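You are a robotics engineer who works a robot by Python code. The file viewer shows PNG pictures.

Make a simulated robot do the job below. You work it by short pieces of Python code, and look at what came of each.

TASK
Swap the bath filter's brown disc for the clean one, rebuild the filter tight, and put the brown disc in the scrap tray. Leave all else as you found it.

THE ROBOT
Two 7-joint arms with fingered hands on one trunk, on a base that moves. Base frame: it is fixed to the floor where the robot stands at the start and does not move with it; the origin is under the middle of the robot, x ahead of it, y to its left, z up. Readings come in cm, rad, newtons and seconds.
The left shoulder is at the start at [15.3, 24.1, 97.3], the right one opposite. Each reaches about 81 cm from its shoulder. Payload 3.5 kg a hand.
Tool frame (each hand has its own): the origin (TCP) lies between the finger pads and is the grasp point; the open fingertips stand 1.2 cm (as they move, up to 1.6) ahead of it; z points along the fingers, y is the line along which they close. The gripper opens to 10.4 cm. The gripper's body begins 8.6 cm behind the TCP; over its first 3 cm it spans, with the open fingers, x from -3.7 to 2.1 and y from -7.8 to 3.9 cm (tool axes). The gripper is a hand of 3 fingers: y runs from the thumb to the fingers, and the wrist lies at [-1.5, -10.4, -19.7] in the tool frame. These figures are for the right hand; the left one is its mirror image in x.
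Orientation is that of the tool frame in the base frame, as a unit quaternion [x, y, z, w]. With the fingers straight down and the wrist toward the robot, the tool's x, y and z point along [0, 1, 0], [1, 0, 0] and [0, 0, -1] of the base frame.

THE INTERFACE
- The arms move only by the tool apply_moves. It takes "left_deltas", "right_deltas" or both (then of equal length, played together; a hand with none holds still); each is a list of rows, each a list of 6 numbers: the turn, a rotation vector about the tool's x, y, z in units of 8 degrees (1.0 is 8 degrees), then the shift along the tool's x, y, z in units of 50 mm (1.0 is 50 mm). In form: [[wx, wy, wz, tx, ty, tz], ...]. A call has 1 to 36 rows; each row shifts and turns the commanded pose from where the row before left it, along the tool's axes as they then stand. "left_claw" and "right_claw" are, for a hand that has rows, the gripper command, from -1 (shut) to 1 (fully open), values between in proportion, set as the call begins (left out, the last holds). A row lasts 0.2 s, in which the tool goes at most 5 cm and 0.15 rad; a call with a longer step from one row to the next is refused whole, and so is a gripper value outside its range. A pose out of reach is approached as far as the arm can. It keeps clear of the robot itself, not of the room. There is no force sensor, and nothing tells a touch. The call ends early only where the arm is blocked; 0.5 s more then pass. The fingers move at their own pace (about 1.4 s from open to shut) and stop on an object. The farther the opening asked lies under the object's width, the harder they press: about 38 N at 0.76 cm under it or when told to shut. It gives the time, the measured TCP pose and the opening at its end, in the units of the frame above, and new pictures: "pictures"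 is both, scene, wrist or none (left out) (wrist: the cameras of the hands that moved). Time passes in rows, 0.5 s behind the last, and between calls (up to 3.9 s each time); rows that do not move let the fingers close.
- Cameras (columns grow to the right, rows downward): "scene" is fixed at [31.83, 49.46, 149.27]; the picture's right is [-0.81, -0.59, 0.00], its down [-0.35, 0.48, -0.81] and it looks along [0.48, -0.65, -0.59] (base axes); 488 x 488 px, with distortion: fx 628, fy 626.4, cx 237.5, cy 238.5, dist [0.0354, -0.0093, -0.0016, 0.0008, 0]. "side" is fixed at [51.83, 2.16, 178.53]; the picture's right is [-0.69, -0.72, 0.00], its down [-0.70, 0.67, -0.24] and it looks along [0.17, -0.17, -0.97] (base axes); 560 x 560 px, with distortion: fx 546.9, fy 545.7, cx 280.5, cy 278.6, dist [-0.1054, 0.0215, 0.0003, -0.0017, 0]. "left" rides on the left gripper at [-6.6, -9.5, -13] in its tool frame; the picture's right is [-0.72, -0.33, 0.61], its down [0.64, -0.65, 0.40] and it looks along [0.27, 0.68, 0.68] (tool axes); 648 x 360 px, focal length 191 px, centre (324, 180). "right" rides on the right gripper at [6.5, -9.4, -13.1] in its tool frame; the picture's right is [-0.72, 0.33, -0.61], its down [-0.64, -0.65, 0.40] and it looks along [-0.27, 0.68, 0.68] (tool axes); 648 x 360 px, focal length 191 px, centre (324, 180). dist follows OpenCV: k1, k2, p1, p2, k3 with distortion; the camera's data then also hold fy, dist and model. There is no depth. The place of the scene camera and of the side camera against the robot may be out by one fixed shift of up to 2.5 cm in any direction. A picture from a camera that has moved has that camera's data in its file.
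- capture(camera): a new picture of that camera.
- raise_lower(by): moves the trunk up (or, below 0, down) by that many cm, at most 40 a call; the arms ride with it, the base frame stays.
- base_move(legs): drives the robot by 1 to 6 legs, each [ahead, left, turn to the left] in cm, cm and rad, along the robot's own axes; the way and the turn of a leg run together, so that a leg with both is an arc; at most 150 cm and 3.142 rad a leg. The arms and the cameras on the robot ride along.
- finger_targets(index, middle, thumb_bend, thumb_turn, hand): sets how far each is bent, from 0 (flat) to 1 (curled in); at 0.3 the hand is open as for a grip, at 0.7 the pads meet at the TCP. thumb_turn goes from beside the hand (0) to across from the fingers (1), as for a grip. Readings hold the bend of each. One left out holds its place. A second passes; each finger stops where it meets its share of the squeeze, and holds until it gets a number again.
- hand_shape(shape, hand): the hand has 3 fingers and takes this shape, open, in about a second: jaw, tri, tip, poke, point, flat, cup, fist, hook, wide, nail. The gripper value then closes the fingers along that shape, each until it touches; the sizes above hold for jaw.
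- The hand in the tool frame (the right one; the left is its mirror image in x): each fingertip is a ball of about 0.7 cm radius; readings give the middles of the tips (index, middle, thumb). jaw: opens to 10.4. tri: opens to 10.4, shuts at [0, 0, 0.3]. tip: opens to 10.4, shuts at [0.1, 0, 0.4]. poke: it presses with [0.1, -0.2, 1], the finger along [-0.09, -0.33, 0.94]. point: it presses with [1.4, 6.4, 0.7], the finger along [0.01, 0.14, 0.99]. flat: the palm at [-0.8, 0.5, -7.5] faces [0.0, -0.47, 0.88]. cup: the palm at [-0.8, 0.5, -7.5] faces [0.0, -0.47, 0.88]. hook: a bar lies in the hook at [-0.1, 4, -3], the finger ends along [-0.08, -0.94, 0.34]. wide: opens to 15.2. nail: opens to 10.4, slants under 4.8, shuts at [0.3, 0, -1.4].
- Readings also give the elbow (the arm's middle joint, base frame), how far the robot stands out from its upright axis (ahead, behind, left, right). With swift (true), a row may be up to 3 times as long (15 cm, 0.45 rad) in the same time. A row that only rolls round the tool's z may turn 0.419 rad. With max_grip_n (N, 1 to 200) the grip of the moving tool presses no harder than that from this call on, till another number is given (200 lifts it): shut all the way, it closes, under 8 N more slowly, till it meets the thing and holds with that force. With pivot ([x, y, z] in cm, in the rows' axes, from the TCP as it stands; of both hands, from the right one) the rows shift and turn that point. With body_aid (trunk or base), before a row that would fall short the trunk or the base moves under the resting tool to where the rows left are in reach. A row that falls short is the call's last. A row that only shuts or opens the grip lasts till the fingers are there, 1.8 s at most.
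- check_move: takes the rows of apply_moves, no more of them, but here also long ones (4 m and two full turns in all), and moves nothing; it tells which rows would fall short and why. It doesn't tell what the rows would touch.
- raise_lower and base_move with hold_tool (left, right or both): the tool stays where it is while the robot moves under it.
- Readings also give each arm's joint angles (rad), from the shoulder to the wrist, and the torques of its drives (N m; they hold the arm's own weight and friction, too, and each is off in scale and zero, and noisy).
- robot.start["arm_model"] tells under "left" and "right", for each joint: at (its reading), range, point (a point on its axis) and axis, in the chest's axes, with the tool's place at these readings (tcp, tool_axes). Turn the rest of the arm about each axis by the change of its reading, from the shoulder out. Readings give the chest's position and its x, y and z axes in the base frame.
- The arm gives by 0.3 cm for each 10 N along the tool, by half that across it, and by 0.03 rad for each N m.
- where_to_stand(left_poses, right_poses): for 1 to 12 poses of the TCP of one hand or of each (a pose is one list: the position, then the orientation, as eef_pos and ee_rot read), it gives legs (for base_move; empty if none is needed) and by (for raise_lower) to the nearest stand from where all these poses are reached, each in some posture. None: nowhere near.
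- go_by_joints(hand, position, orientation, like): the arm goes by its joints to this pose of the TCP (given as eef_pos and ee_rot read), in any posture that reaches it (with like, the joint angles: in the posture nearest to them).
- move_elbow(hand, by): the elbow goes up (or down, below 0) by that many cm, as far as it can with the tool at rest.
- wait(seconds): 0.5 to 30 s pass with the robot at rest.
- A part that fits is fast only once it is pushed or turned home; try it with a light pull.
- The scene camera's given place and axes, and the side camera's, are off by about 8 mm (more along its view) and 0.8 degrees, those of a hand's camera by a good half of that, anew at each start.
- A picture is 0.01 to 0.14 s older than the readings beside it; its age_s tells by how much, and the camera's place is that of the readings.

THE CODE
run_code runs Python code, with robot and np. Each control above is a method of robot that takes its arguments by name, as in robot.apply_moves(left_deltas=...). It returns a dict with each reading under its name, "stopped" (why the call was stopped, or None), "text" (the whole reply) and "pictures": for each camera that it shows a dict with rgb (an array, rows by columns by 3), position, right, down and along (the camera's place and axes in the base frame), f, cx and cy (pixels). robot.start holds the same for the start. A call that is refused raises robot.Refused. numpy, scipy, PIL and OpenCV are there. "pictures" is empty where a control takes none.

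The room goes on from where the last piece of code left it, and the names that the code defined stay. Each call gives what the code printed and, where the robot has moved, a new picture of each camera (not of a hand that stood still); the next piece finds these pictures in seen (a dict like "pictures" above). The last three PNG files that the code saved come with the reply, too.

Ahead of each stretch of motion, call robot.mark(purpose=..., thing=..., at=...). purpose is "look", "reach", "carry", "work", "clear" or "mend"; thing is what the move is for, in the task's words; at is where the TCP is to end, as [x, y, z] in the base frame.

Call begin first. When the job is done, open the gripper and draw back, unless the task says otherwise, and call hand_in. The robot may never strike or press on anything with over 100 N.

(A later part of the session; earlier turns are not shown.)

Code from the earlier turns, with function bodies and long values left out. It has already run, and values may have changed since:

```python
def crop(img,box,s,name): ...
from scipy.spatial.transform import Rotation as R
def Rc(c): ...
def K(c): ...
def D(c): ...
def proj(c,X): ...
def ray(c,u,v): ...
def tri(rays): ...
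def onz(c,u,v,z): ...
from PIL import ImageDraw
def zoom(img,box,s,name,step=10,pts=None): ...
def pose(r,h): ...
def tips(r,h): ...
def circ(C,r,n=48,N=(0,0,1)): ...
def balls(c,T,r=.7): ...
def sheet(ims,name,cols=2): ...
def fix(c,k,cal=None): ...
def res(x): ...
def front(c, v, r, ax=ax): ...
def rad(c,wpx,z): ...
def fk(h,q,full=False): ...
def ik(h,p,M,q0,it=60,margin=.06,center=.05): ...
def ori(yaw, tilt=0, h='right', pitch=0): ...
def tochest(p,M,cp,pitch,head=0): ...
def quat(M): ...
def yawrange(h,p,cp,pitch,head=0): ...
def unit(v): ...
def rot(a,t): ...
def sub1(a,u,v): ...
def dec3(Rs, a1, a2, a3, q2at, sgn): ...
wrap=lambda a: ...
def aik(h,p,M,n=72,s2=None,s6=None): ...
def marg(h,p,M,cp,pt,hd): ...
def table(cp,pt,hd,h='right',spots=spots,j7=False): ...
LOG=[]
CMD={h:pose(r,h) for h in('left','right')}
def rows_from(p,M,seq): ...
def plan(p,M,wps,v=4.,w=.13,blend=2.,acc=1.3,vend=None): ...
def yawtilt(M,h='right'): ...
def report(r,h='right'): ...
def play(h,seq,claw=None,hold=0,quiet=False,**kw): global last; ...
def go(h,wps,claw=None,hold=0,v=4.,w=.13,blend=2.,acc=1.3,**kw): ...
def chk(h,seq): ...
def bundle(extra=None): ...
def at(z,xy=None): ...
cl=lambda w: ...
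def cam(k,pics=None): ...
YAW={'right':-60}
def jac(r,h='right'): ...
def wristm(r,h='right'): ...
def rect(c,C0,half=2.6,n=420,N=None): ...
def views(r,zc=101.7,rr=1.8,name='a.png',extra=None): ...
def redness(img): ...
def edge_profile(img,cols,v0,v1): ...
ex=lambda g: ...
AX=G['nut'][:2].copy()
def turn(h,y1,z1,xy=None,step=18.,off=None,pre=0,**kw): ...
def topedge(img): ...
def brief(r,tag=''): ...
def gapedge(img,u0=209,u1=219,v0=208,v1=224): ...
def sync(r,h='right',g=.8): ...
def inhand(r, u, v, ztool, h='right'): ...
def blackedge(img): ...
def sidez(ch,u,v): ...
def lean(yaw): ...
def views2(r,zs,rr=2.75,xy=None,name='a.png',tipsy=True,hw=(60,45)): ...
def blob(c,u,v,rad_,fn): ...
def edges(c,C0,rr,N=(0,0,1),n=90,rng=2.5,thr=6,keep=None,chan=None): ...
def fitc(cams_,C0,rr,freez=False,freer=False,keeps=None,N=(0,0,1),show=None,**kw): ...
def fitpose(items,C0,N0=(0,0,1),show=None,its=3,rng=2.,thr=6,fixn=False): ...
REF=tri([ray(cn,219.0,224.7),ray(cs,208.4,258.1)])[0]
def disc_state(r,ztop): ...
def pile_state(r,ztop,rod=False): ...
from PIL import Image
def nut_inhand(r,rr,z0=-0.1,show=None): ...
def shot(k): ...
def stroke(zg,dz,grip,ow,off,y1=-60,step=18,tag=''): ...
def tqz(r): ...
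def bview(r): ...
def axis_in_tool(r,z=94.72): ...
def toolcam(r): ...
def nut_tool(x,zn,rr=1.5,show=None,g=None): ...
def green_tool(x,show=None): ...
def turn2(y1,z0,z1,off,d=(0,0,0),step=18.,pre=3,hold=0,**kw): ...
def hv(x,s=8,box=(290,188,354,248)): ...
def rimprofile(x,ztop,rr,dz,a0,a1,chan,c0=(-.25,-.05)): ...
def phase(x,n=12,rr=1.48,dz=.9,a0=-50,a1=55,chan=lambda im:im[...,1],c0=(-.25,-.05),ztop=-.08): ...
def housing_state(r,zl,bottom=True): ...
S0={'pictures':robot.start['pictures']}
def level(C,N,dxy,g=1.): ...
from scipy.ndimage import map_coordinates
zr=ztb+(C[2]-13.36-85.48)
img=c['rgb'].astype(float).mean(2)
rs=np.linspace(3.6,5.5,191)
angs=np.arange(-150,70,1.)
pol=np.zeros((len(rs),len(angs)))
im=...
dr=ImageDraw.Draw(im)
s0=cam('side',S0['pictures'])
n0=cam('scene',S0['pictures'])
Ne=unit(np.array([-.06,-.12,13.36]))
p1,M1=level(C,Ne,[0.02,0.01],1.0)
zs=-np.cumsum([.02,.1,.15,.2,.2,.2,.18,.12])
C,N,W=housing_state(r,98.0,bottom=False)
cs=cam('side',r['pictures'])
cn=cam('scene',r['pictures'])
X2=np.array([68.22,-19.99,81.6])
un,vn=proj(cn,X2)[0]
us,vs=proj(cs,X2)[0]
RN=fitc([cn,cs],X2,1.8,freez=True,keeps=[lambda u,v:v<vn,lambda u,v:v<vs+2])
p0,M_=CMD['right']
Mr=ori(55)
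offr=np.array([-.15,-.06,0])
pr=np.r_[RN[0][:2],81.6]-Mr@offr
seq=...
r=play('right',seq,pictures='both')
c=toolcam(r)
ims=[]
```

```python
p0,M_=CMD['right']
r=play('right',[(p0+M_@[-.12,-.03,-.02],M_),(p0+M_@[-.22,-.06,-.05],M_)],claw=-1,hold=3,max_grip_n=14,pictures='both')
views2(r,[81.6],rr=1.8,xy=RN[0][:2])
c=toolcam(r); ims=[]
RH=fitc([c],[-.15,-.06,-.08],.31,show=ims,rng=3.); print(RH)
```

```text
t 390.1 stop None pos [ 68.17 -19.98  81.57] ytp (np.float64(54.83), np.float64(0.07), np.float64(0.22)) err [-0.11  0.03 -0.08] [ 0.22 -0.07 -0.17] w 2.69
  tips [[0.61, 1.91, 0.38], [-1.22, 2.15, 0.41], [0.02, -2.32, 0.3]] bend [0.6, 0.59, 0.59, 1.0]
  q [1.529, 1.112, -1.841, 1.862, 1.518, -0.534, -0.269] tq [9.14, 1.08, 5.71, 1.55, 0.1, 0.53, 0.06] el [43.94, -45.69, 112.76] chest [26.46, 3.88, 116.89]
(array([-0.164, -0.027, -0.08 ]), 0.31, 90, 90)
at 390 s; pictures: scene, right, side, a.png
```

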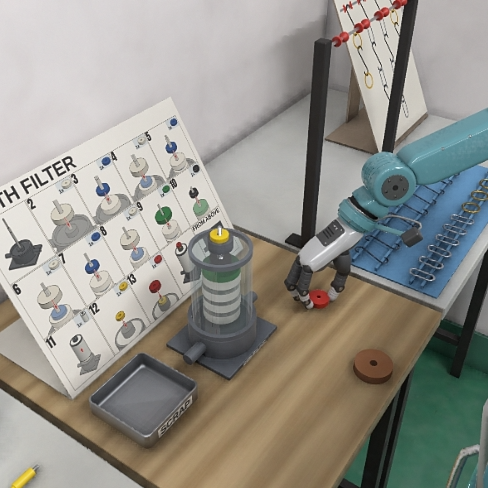

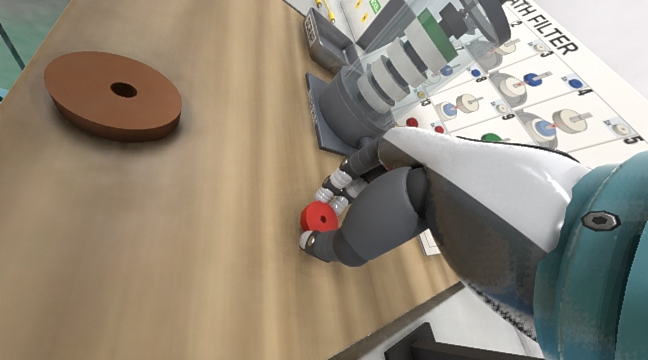

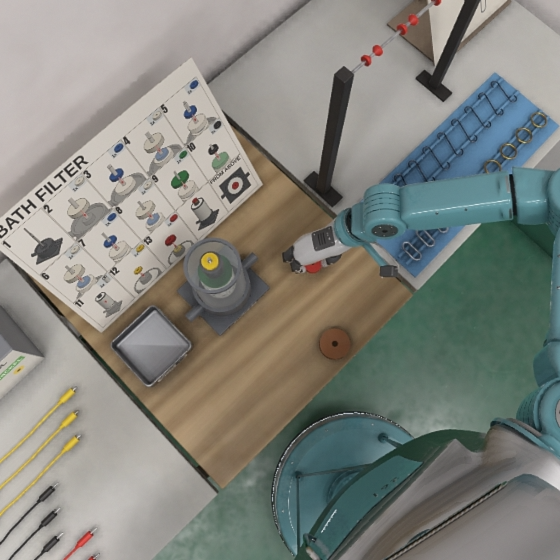

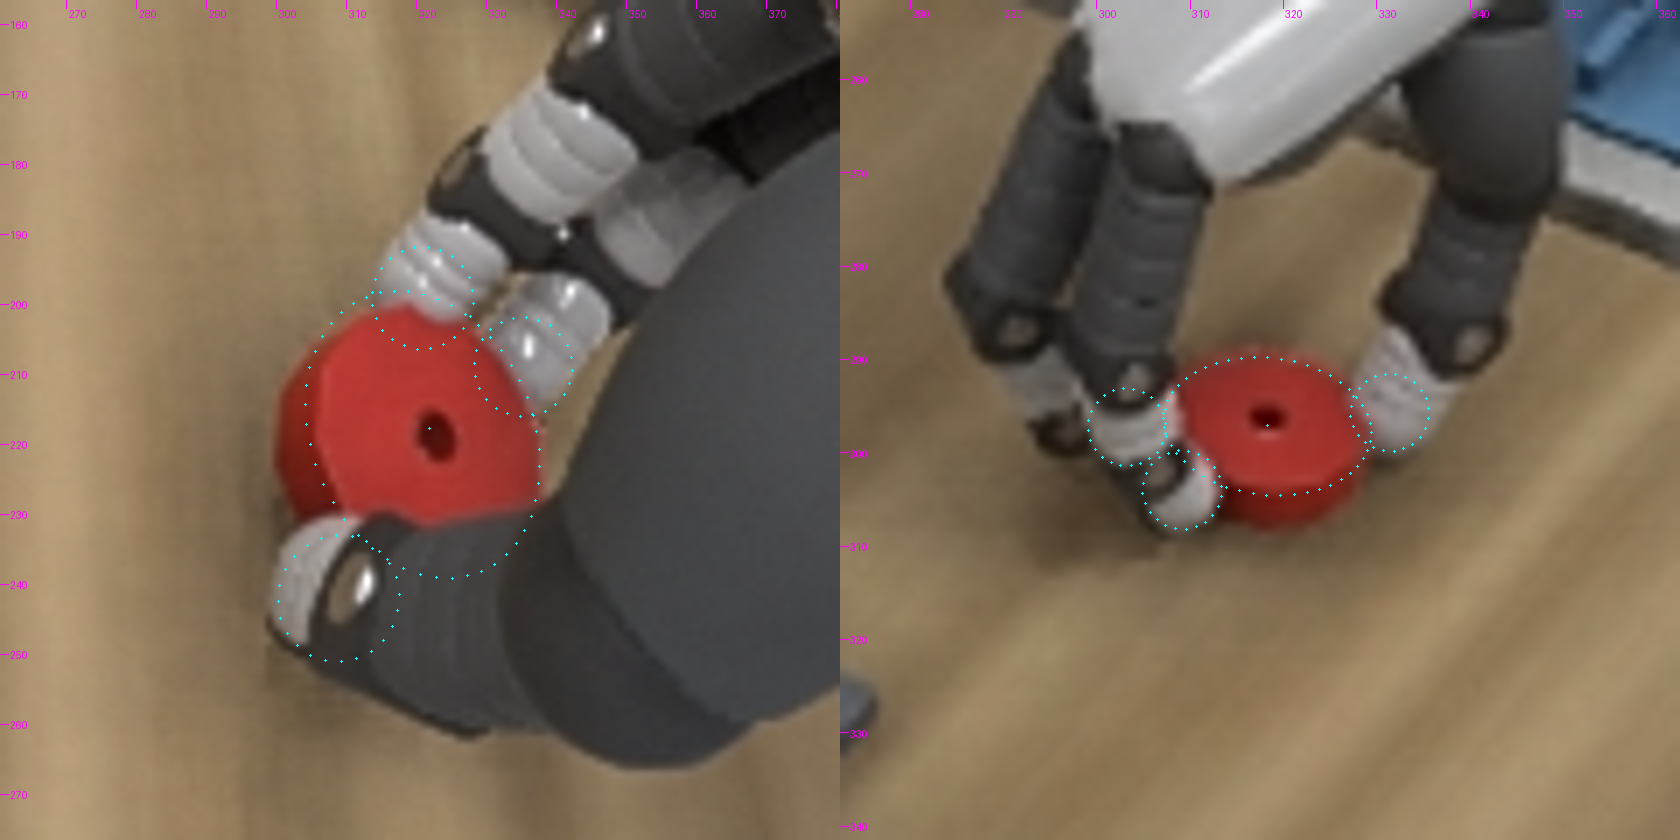

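```python
p0,M_=CMD['right']; M1=ori(45); offr=np.array([-.16,-.05,0]); p1=at(103.4)-M1@offr
robot.mark(purpose='carry',thing='red nut onto the rod',at=[float(p1[0]),float(p1[1]),102.1])
seq=plan(p0,M_,[(np.r_[p0[:2],88],None,3.),(np.array([70.5,-15.5,104.0]),ori(51)),(p1+[0,0,2.2],M1),(p1,None,1.3)],v=4.,blend=2.0)
chk('right',seq)
for p,M in seq: print(p.round(1),np.round(yawtilt(M),0))
r=play('right',seq,pictures='both')
r['pictures'].update(robot.capture(camera='side')['pictures'])
def red_state(r,zt):
    cn,cs=[cam(k,r['pictures']) for k in('scene','side')]; ims=[]; X=at(zt)
    un,vn=proj(cn,X)[0]; us,vs=proj(cs,X)[0]
    Hh=fitc([cn,cs],X,.31,freez=True,rng=2.,show=ims); print('hole',Hh,'off',(Hh[0][:2]-REF[:2]).round(2))
    c=toolcam(r); RH=fitc([c],[-.15,-.06,-.08],.31,show=ims,rng=3.); print('in hand',RH)
    zl=pose(r,'right')[0][2]-97.99
    G=fitpose([(c,0,4.0,lambda u,v:u<300 and v<250),(c,.8,4.51,lambda u,v:u<285 and v<250),(c,0,1.78,lambda u,v:u<298 and v<235)],[-.15,-.05,zl],fixn=True,rng=3); print('ring in hand',G[0].round(2),'by pose',zl)
    ims.append(zoom(c['rgb'],(250,180,350,280),5.6,None,pts=np.vstack([proj(c,circ(G[0]+[0,0,dz],rr_)) for dz,rr_ in((0,4.0),(.8,4.51),(0,1.78),(-2.11,1.3),(-3.45,.3))])))
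    ims.append(zoom(cn['rgb'],(int(un-25),int(vn-15),int(un+25),int(vn+35)),11,None)); ims.append(zoom(cs['rgb'],(int(us-25),int(vs-20),int(us+25),int(vs+30)),11,None))
    sheet(ims,'a.png',3); return Hh[0],RH[0],G[0]
Hh,RH,G=red_state(r,103.48)
```

```text
14 every row is in reach
right fingertips at the last pose, as now bent (base frame): [[77.2, -2.7, 103.0], [78.5, -3.9, 103.0], [74.6, -6.1, 103.1]]
[ 68.3 -20.   82.5] [55. -0. -0.]
[ 68.3 -20.   84.5] [55. -0. -0.]
[ 68.3 -20.   87.3] [55. -0. -0.]
[ 68.6 -19.3  90.4] [54. -0. -0.]
[ 69.1 -18.3  94. ] [53. -0. -0.]
[ 69.6 -17.3  97.6] [53. -0. -0.]
[ 70.1 -16.3 101.3] [52.  0. -0.]
[ 71.  -14.6 104. ] [51.  0. -0.]
[ 72.6 -11.4 104.6] [49.  0. -0.]
[ 74.3  -8.1 105.1] [47.  0. -0.]
[ 75.6  -5.7 105.4] [46.  0. -0.]
[ 76.1  -4.6 105.2] [45.  0. -0.]
[ 76.2  -4.5 104.1] [45.  0. -0.]
[ 76.2  -4.5 103.4] [45.  0. -0.]
t 393.3 stop None pos [ 76.37  -4.51 103.06] ytp (np.float64(45.08), np.float64(0.24), np.float64(0.27)) err [ 0.15 -0.01 -0.34] [ 0.36 -0.03  0.08] w 2.64
  tips [[0.59, 1.91, 0.45], [-1.09, 1.96, 0.31], [0.11, -2.3, 0.28]] bend [0.61, 0.6, 0.59, 1.0]
  q [1.95, 0.642, -1.665, 1.702, 1.559, -0.96, 0.328] tq [12.88, -1.05, 6.42, 0.02, -0.2, 0.61, 0.12] el [53.73, -35.83, 122.06] chest [26.46, 3.88, 116.9]
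hole (array([ 76.357,  -4.762, 103.421]), 0.31, 173, 173) off [ 0.08 -0.11]
in hand (array([-0.2 , -0.08, -0.08]), 0.31, 90, 90)
centre [-0.17 -0.09  5.34] off axis [-76.47   4.56] tilt h,y deg [-0.  0.] inliers 55 63
ring in hand [-0.17 -0.09  5.34] by pose 5.070000000000007
at 393 s; pictures: scene, right, side, a.png
```

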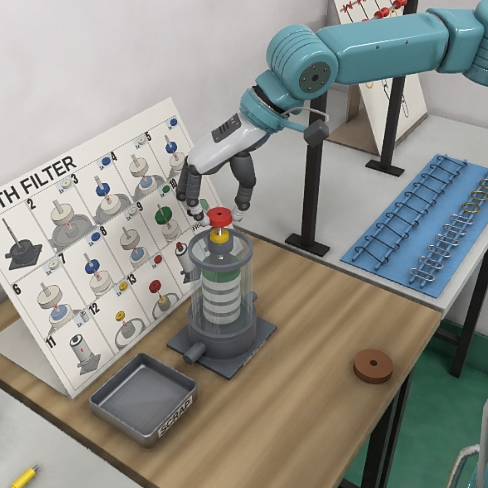

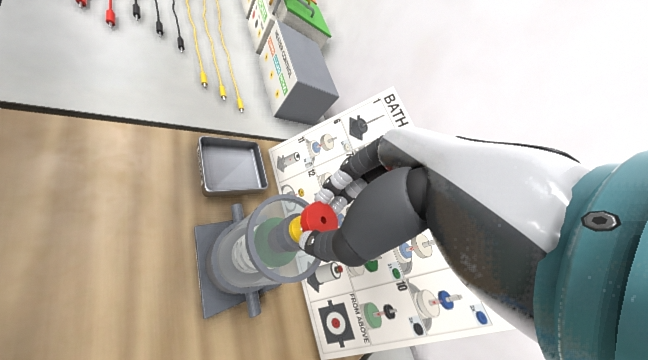

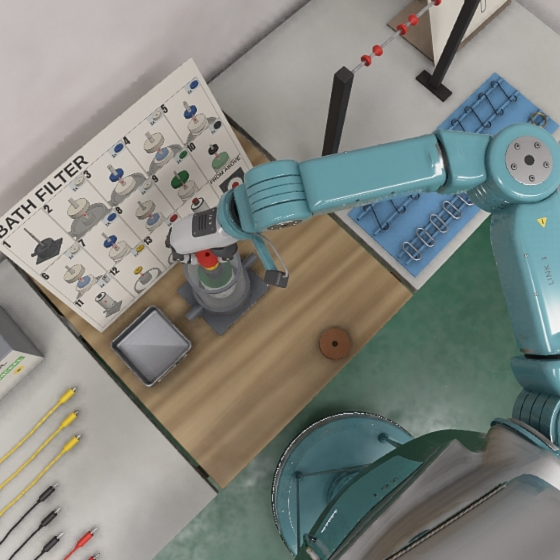

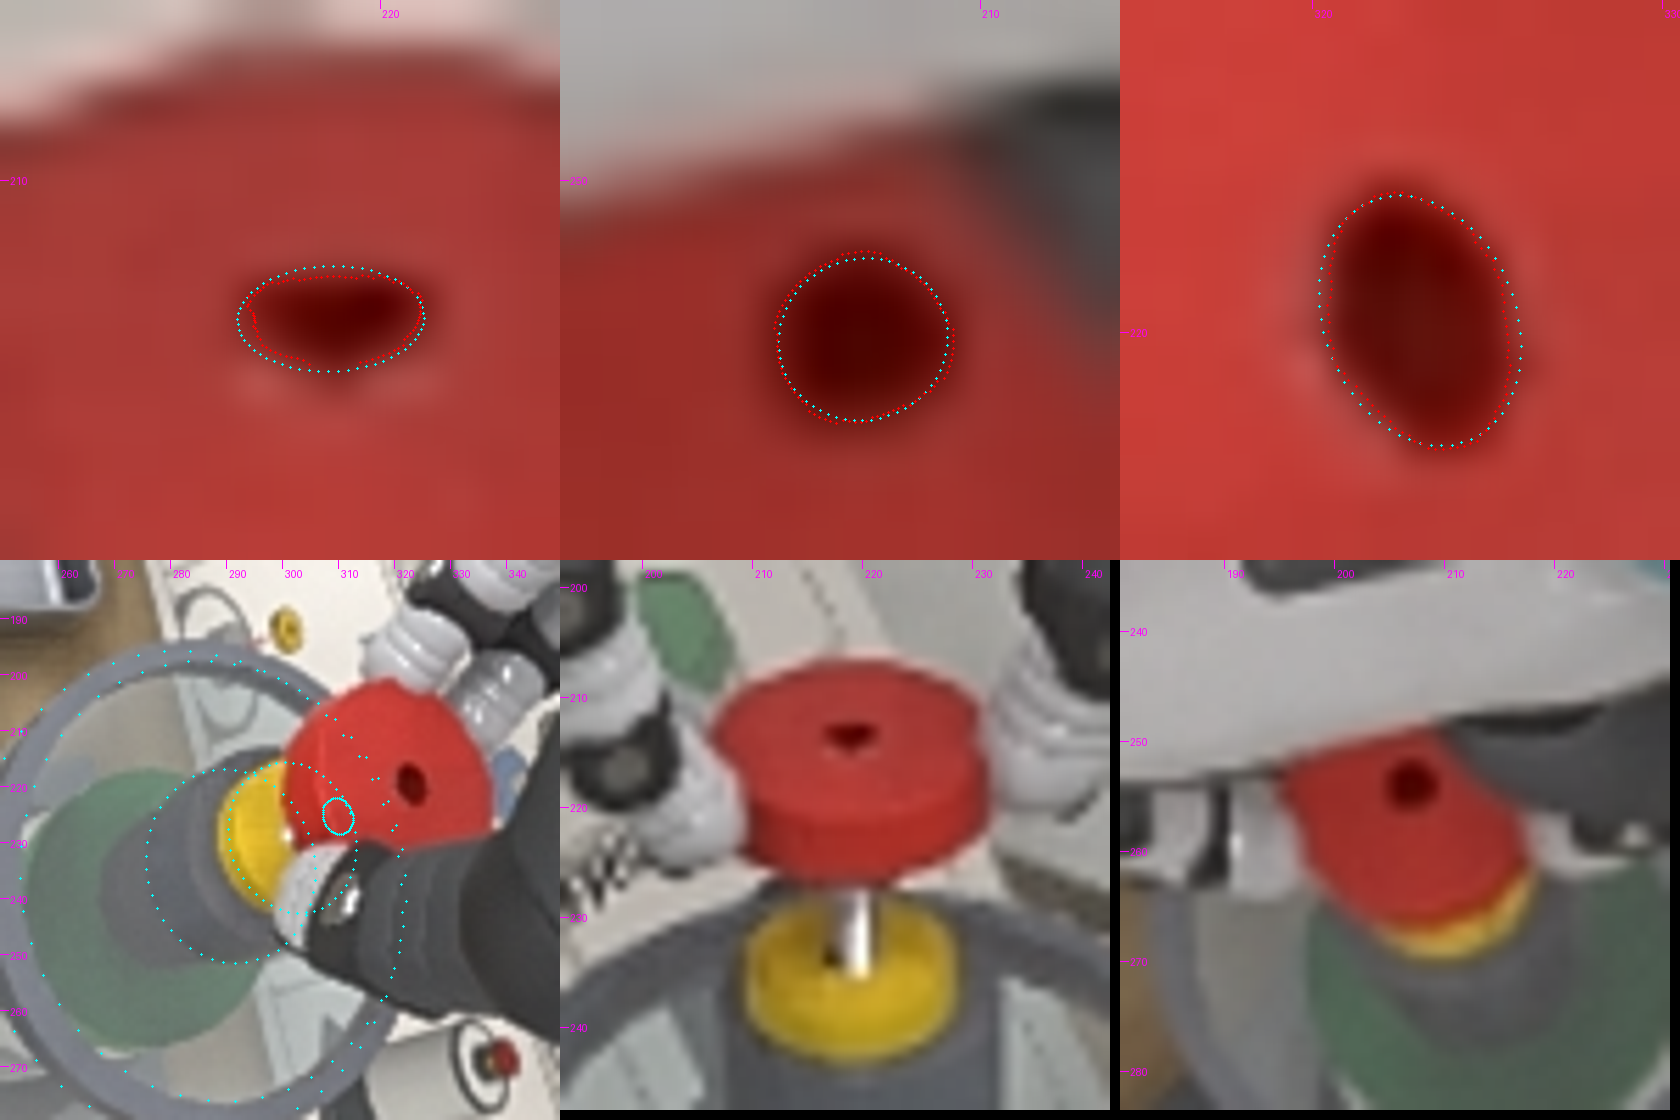

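```python
def red_pose(r,zt):
    cn,cs=[cam(k,r['pictures']) for k in('scene','side')]; ims=[]; X=at(zt)
    un,vn=proj(cn,X)[0]; us,vs=proj(cs,X)[0]; rr=1.76
    A=fitpose([(cn,0,rr,lambda u,v:v<vn-1 and abs(u-un)<11),(cn,-.9,rr,lambda u,v:v>vn+8),(cn,0,.31,None),(cs,0,.31,None),(cs,-.9,rr,lambda u,v:v>vs+6)],X,show=ims,rng=2.)
    C,N=A; print('  top off',(C[:2]-REF[:2]).round(2),'bottom off',((C-1.5*N)[:2]-REF[:2]).round(2),'N',N.round(3))
    c=toolcam(r)
    B=fitpose([(c,0,rr,lambda u,v:v<229 and (u<311 or u>329)),(c,.9,rr,lambda u,v:u<306 and v<229),(c,0,.31,None)],[-.2,-.08,-.08],show=ims,rng=2.,thr=4)
    M=pose(r,'right')[1]; print('  hand N (base)',(-M@B[1]).round(3),'tool',B[1].round(3))
    sheet(ims,'a.png',3); return A,B
A,B=red_pose(r,103.42)
rg=LOG[-2][2]; c=toolcam(rg); ims=[]
B0=fitpose([(c,0,1.76,lambda u,v:v<229 and (u<311 or u>329)),(c,.9,1.76,lambda u,v:u<306 and v<229),(c,0,.31,None)],[-.2,-.08,-.08],show=ims,rng=2.,thr=4); print('on bench',B0[1].round(3))
sheet([hv(rg,12),hv(r,12)],'b.png',2)
```

```text
centre [ 76.36  -4.76 103.41] off axis [ 0.07 -0.11] tilt h,y deg [-2.  -0.1] inliers 253 271
  top off [ 0.08 -0.12] bottom off [ 0.05 -0.07] N [ 0.02  -0.028  0.999]
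centre [-0.19 -0.09 -0.09] off axis [-76.48   4.56] tilt h,y deg [-3.7 -0.2] inliers 132 146
  hand N (base) [0.064 0.003 0.998] tool [ 0.039 -0.052  0.998]
centre [-0.24  0.08  0.09] off axis [-76.54   4.74] tilt h,y deg [-2.  -1.6] inliers 143 151
on bench [ 0.001 -0.044  0.999]
at 393 s; pictures: a.png, b.png
```

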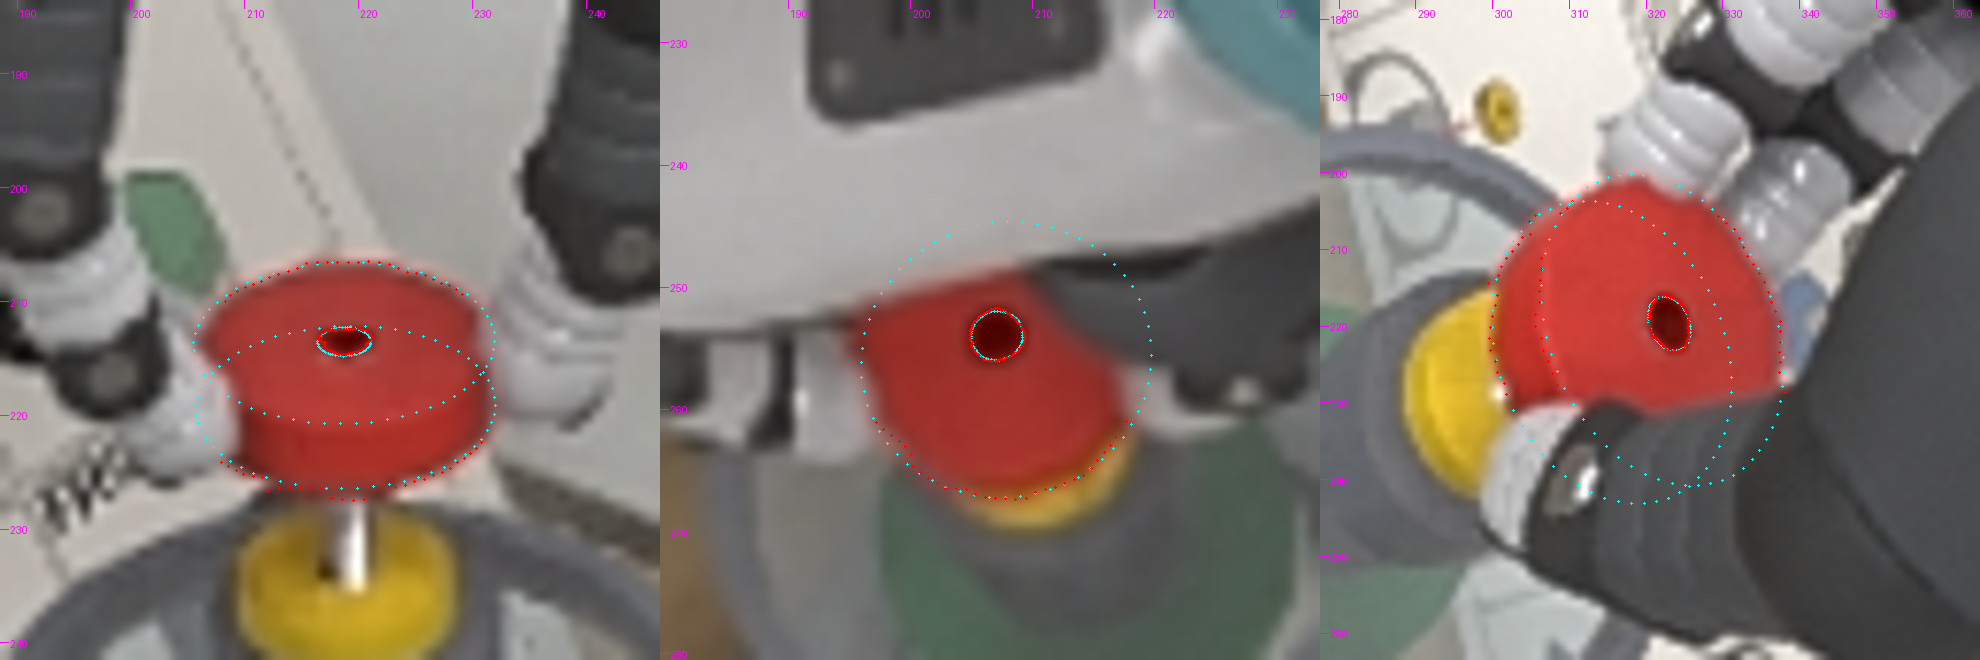

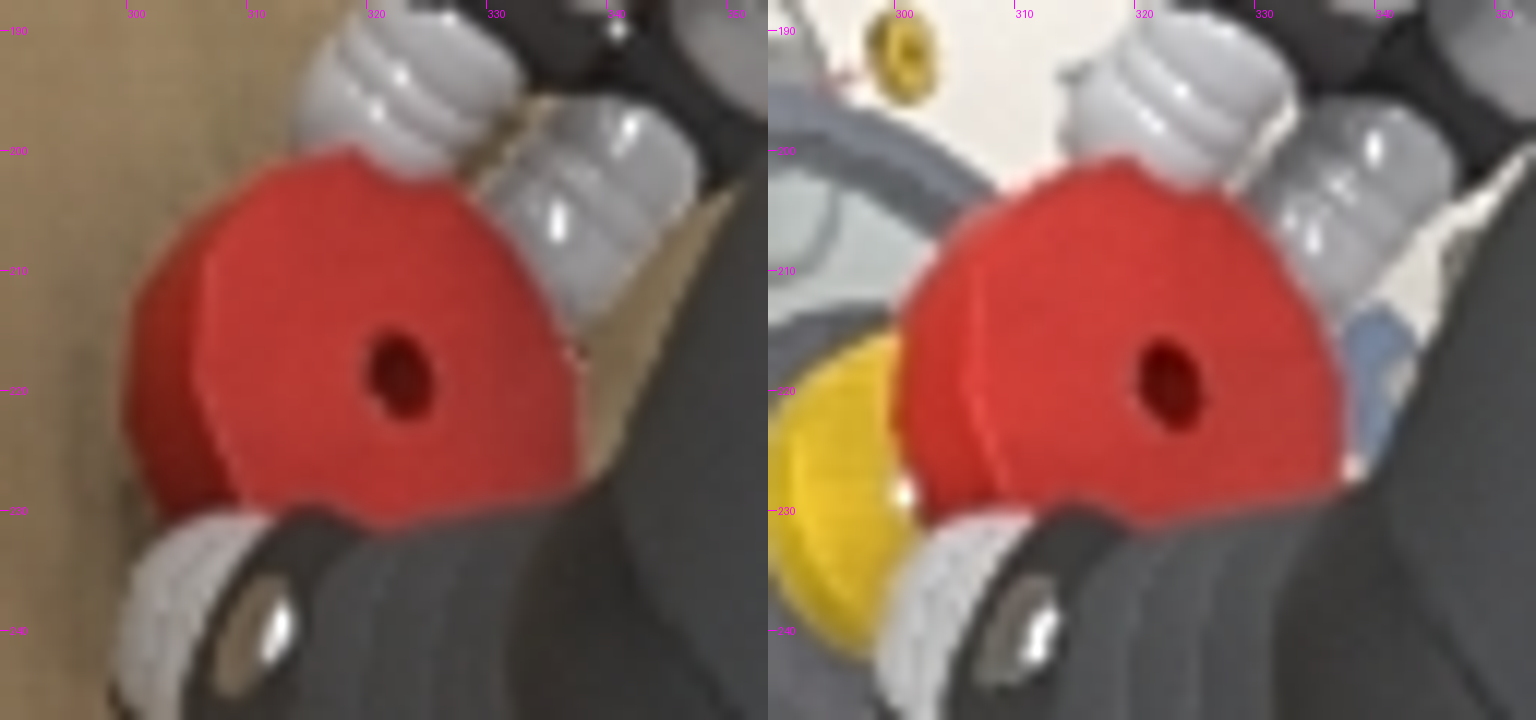

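```python
C,N=A; bot=C-1.5*N
p1,M1=level(bot,N,[-.04,.06],.85)
# nut top now 103.42; thread start expected near 102.1
zs=-np.cumsum([.08,.2,.2,.2,.2,.2,.17,.1])
r=play('right',[(p1+[0,0,z],M1) for z in zs],pictures='both')
brief(r)
r['pictures'].update(robot.capture(camera='side')['pictures'])
A,B=red_pose(r,103.42+zs[-1]+.05)
cn=cam('scene',r['pictures']); cs=cam('side',r['pictures'])
sheet([hv(r,10),zoom(cn['rgb'],(195,200,245,250),12,None),zoom(cs['rgb'],(185,235,235,285),12,None)],'b.png',3)
```

```text
t 395.1 stop None pos [ 76.26  -4.43 102.04] ytp (np.float64(45.08), np.float64(-1.38), np.float64(-0.05)) err [ 0.11 -0.02 -0.  ] [0.34 0.05 0.08] w 2.64
  tips [[0.59, 1.91, 0.45], [-1.09, 1.96, 0.31], [0.11, -2.3, 0.28]] bend [0.61, 0.6, 0.59, 1.0]
  q [1.937, 0.639, -1.686, 1.728, 1.497, -0.949, 0.363] tq [12.37, -0.55, 5.99, 0.12, -0.21, 0.27, 0.1] el [53.99, -35.69, 121.64] chest [26.47, 3.9, 116.9]
 t 395.1 z 102.04 err [ 0.11 -0.02 -0.  ] yaw 45.08 w 2.64 m [-0.37 -0.11  0.21] tq1 12.37 [[0.59, 1.91, 0.45], [-1.09, 1.96, 0.31], [0.11, -2.3, 0.28]]
centre [ 76.3   -4.65 102.03] off axis [0. 0.] tilt h,y deg [-0.3 -0.5] inliers 232 258
  top off [ 0.01 -0.  ] bottom off [0.02 0.01] N [-0.003 -0.01   1.   ]
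centre [-0.2  -0.08 -0.08] off axis [-76.5    4.57] tilt h,y deg [-3.  -0.2] inliers 131 142
  hand N (base) [0.035 0.025 0.999] tool [ 0.031 -0.042  0.999]
at 395 s; pictures: scene, right, side, a.png, b.png
```

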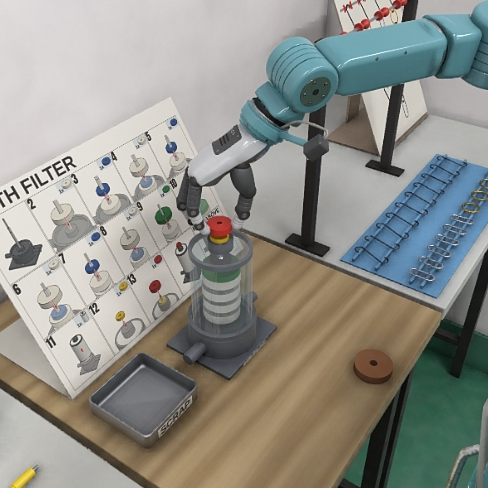

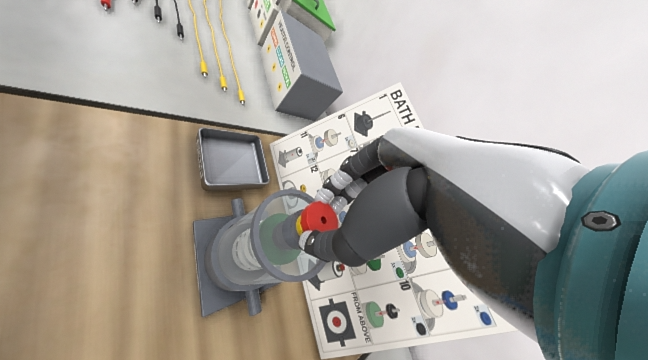

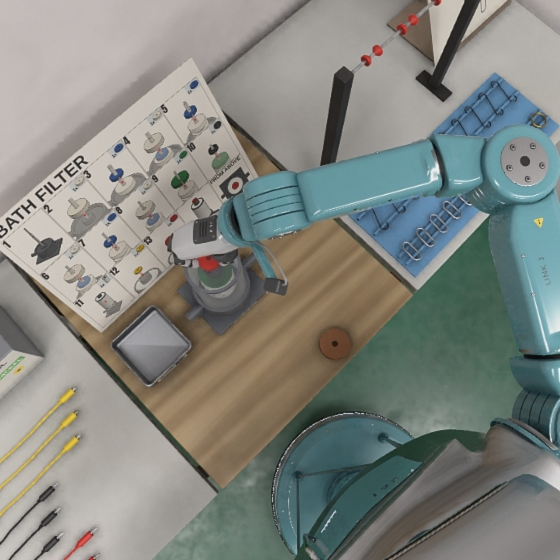

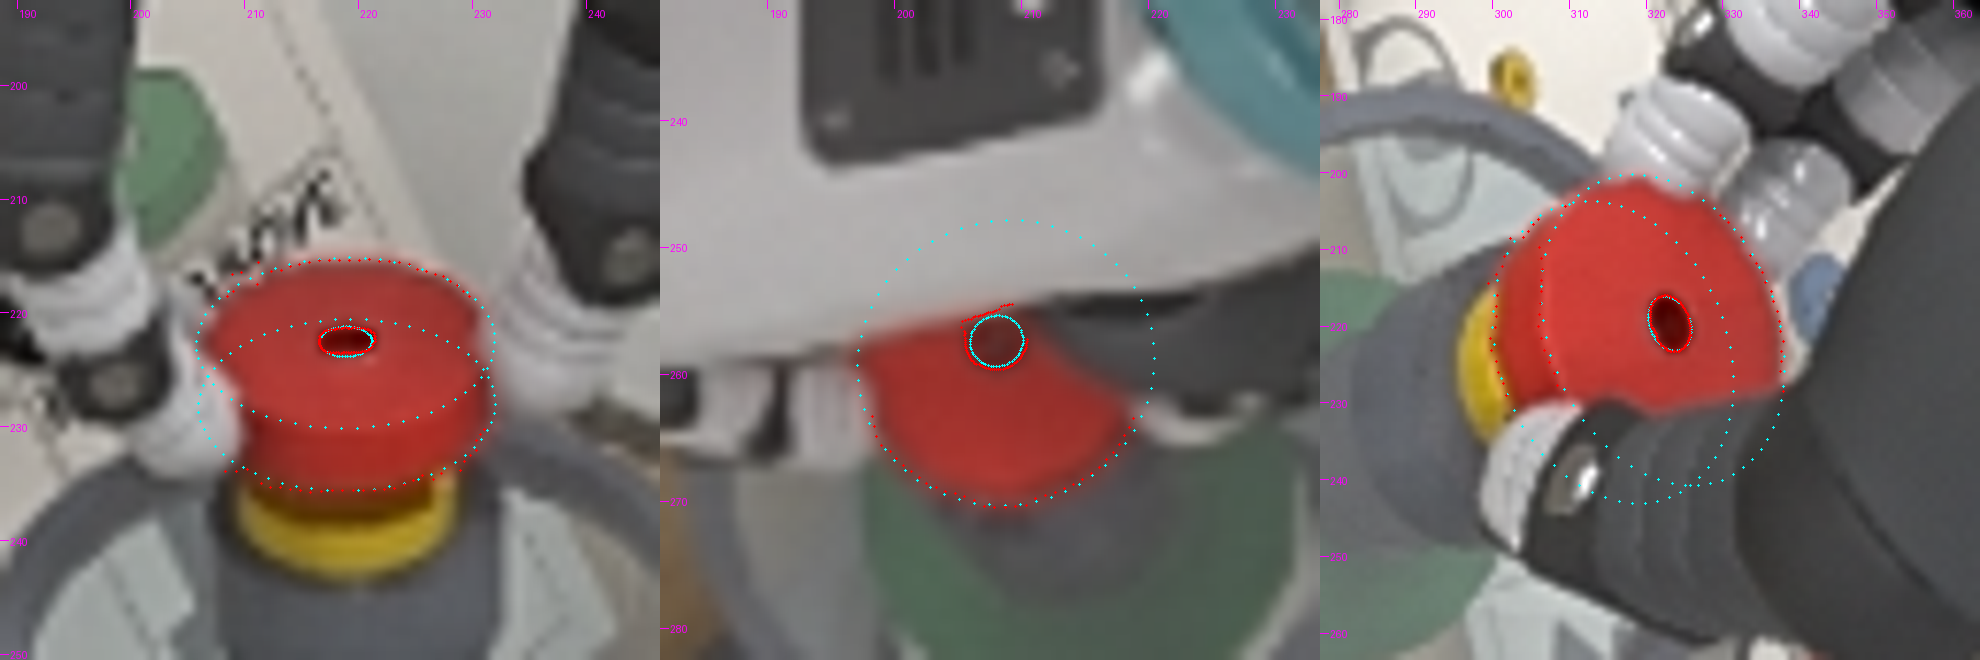

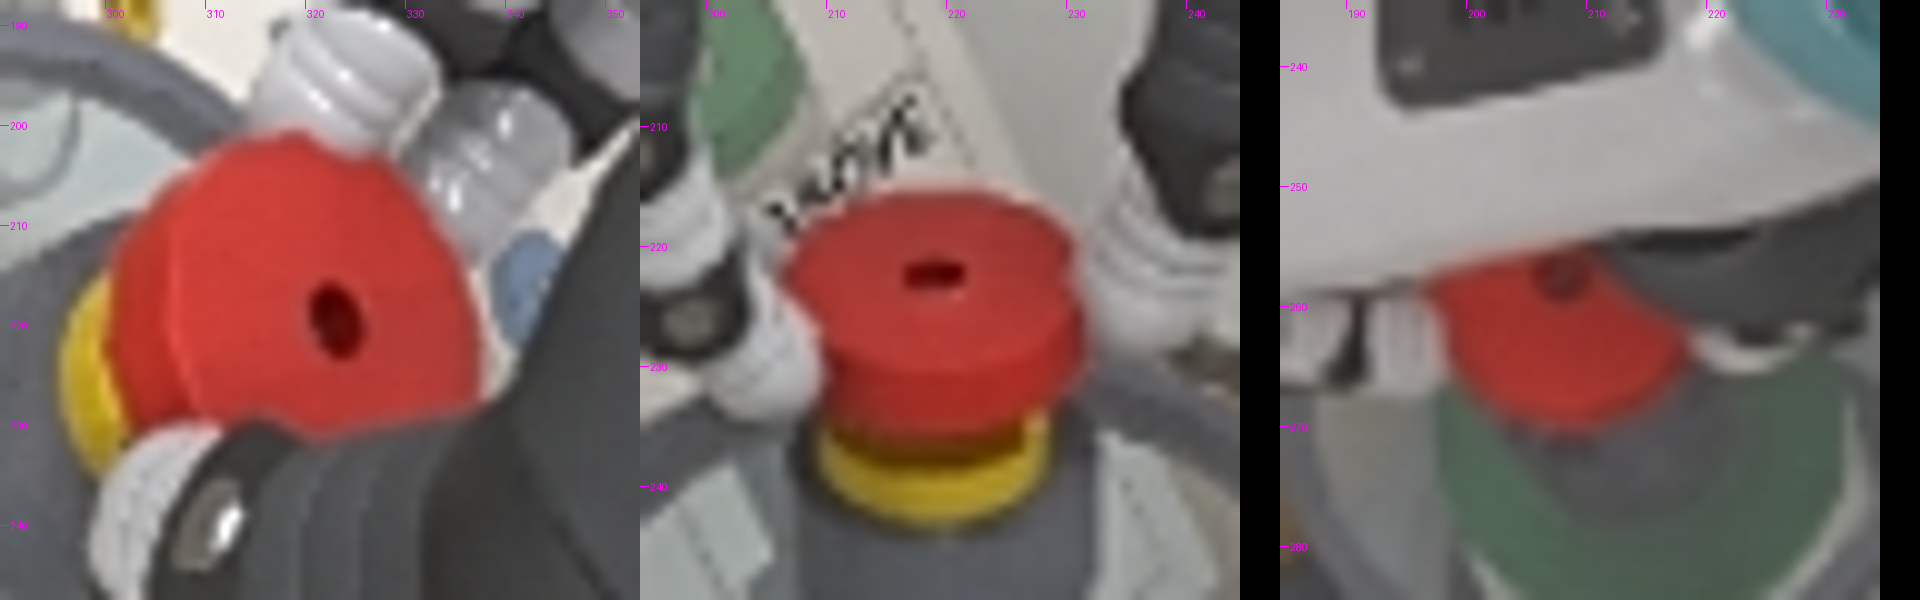

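```python
robot.mark(purpose='work',thing='screw the red nut tight',at=[76.4,-4.6,101.55])
p0,M_=CMD['right']; offr=np.array([-.2,-.08,0]); c0=p0+M_@offr
CMD['right']=(p0+np.r_[AX-c0[:2],0],M_); p0=CMD['right'][0]; z0=(p0+M_@offr)[2]
wts=np.array([.0,.5,1,1,1,1,1,1,.5]); u=np.cumsum(wts)/wts.sum(); seq=[]
for t in u:
    M=R.from_euler('z',-105*t,degrees=True).as_matrix()@M_; seq.append((at(z0-.1-.06*t)-M@offr,M))
try:
    r=play('right',seq,pictures='both',quiet=True)
except robot.Refused as e:
    print(e); seq=[]
    for t in np.r_[0,np.linspace(.04,1,14)]:
        M=R.from_euler('z',-105*t,degrees=True).as_matrix()@M_; seq.append((at(z0-.1-.06*t)-M@offr,M))
    r=play('right',seq,pictures='both',quiet=True)
YAW['right']=-60
brief(r); print('tqz',tqz(r),'topedge',topedge(r['pictures']['scene']['rgb']),'tight ref',topedge(shot('s3')['scene']['rgb']))
print([topedge(LOG[i][2]['pictures']['scene']['rgb']) for i in (1,6,9,11,13,15,17,20) if 'scene' in LOG[i][2]['pictures']])
cn=cam('scene',r['pictures'])
sheet([hv(r,10),zoom(cn['rgb'],(195,200,245,250),12,None),zoom(shot('s3')['scene']['rgb'],(195,200,245,250),12,None)],'b.png',3)
```

```text
t 397.2 z 102.0 err [0.14 0.01 0.12] yaw -60.21 w 2.57 m [-0.27 -0.39  0.36] tq1 12.4 [[0.79, 1.88, 0.42], [-1.09, 1.96, 0.31], [0.11, -2.3, 0.28]]
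tqz 0.15 topedge 215.79 tight ref 218.29
[np.float64(218.29), np.float64(217.75), np.float64(217.28), np.float64(216.95), np.float64(216.8), np.float64(216.32), np.float64(216.08), np.float64(216.08)]
at 397 s; pictures: scene, right, side, b.png
```

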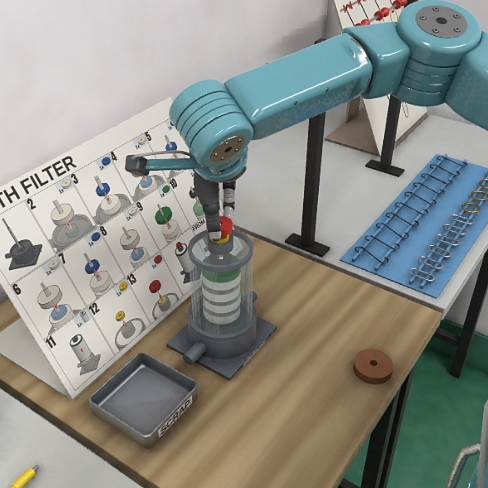

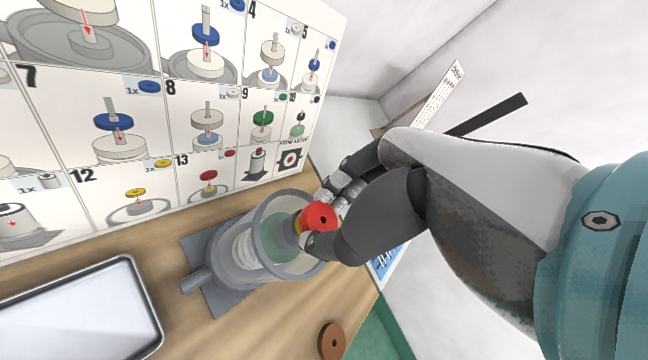

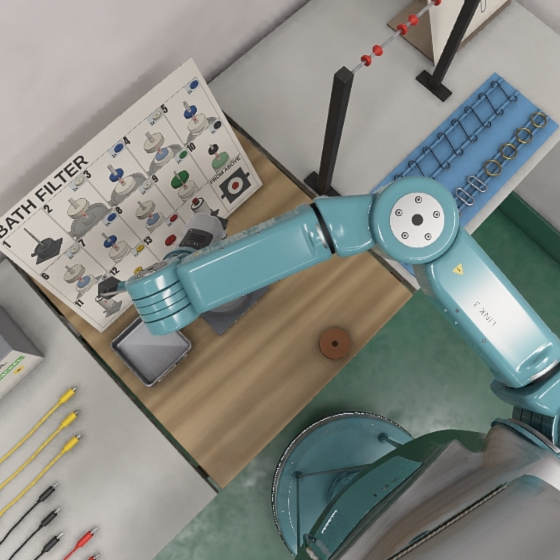

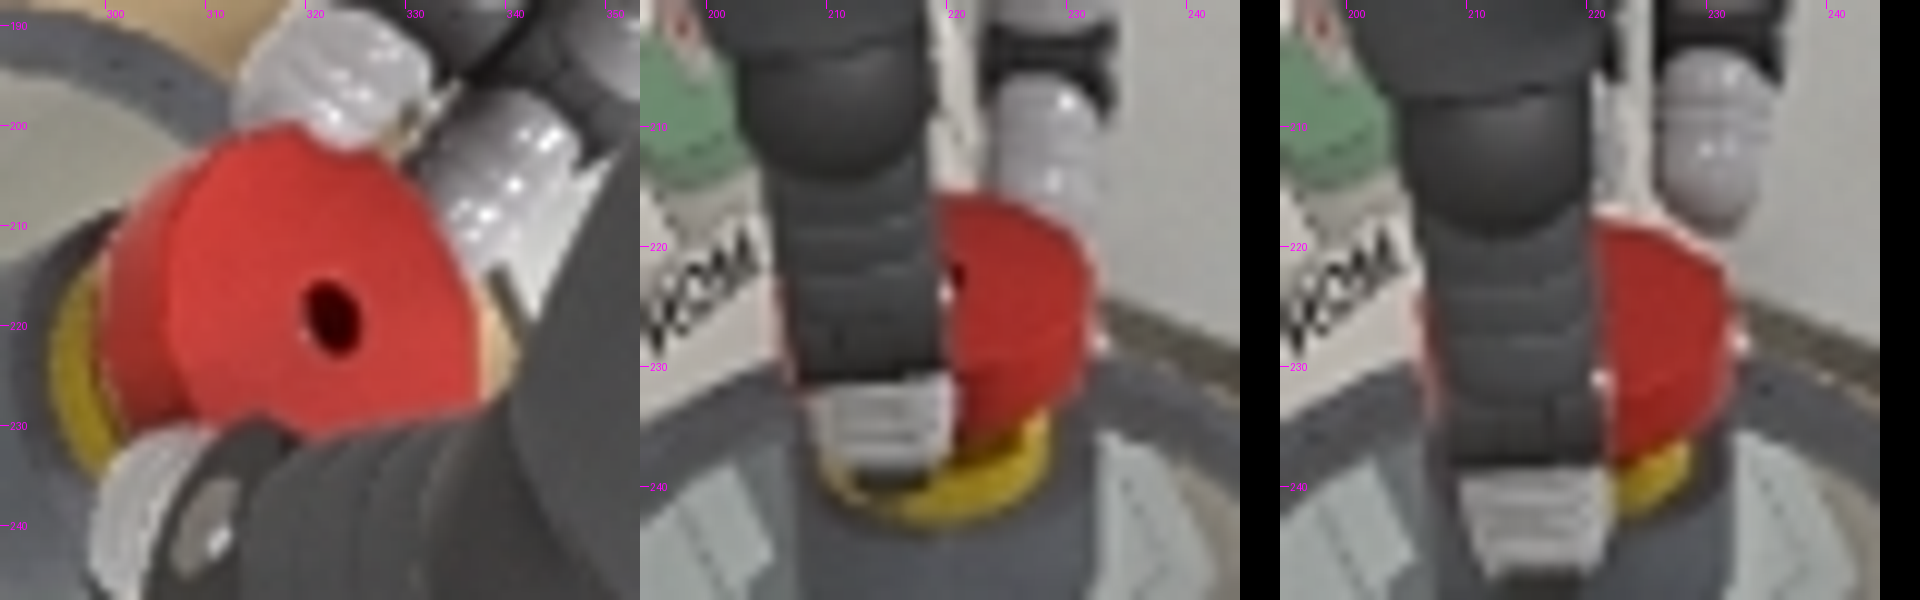

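```python
offr=np.array([-.17,-.05,0]); KR=[]
def hole_tool(x,zt):
    c=toolcam(x); g=c['rgb'].astype(float)[205:235,310:338]; s=g[...,0]-g[...,1]*0; red=(g[...,0]>1.8*g[...,1])
    from scipy.ndimage import gaussian_filter
    sm=gaussian_filter(np.where(red,g[...,0],200),1.5); v,u=np.unravel_index(np.argmin(sm),sm.shape)
    o,d=ray(c,u+310,v+205); P=o+d*(zt-o[2])/d[2]
    return fitc([c],P,.31,rng=2.)
def red_stroke(ztop,grip=14,y1=-60):
    ra=turn2(120,ztop-.1,ztop-.05,offr,step=21,pre=2,claw=cl(5.0))
    if ra['stopped']: return ra,ra
    H=hole_tool(ra,-.05); pa,Ma=pose(ra,'right'); byp=Ma.T@(at(pa[2])-pa)
    e=H[0]; d=Ma@np.r_[(offr-e)[:2],0]
    print('  open: hole',e,H[2:],'by pose',byp.round(2),'z',pa[2],'d',d.round(2))
    if np.linalg.norm(d)>.4 or H[2]<60: print('doubtful'); return ra,None
    rb=turn2(y1,ztop-.05,ztop-.15,offr,d=d*.8,step=18,pre=3,claw=-1,max_grip_n=grip)
    brief(rb,'turn'); print('  tqz',tqz(rb),'topedge',topedge(rb['pictures']['scene']['rgb']))
    return ra,rb
for zt in (102.0,101.94,101.89):
    ra,rb=red_stroke(zt); KR.append((ra,rb))
    if rb is None or rb['stopped']: break
    r=rb
sheet([hv(x,7) for ab in KR for x in ab if x is not None],'a.png',4)
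```

```text
open: hole [-0.202 -0.214 -0.05 ] (90, 90) by pose [-0.23 -0.19  0.  ] z 102.12 d [-0.11  0.13  0.  ]
turn t 403.2 z 101.86 err [ 0.04 -0.04  0.01] yaw -60.09 w 2.76 m [-0.5  -0.5   0.39] tq1 13.36 [[0.73, 1.9, 0.44], [-1.11, 2.04, 0.38], [0.09, -2.35, 0.4]]
  tqz 0.12 topedge 215.97
  open: hole [-0.19 -0.02 -0.05] (90, 90) by pose [-0.26 -0.04 -0.  ] z 101.91 d [-0.   -0.04 -0.  ]
turn t 410.9 z 101.85 err [0.12 0.   0.06] yaw -60.34 w 2.66 m [-0.15 -0.85  0.57] tq1 12.2 [[0.64, 1.9, 0.46], [-1.25, 2.03, 0.45], [0.01, -2.25, 0.36]]
  tqz 0.12 topedge 216.48
  open: hole [-0.174 -0.175 -0.05 ] (90, 90) by pose [-0.3  -0.08  0.  ] z 101.97 d [-0.07  0.11  0.  ]
turn t 418.1 z 101.84 err [0.   0.05 0.1 ] yaw -59.98 w 2.87 m [-0.73 -0.    0.18] tq1 13.95 [[0.58, 2.1, 0.37], [-1.03, 2.02, 0.45], [-0.03, -2.28, 0.31]]
  tqz 0.18 topedge 216.84
at 418 s; pictures: scene, right, side, a.png
```

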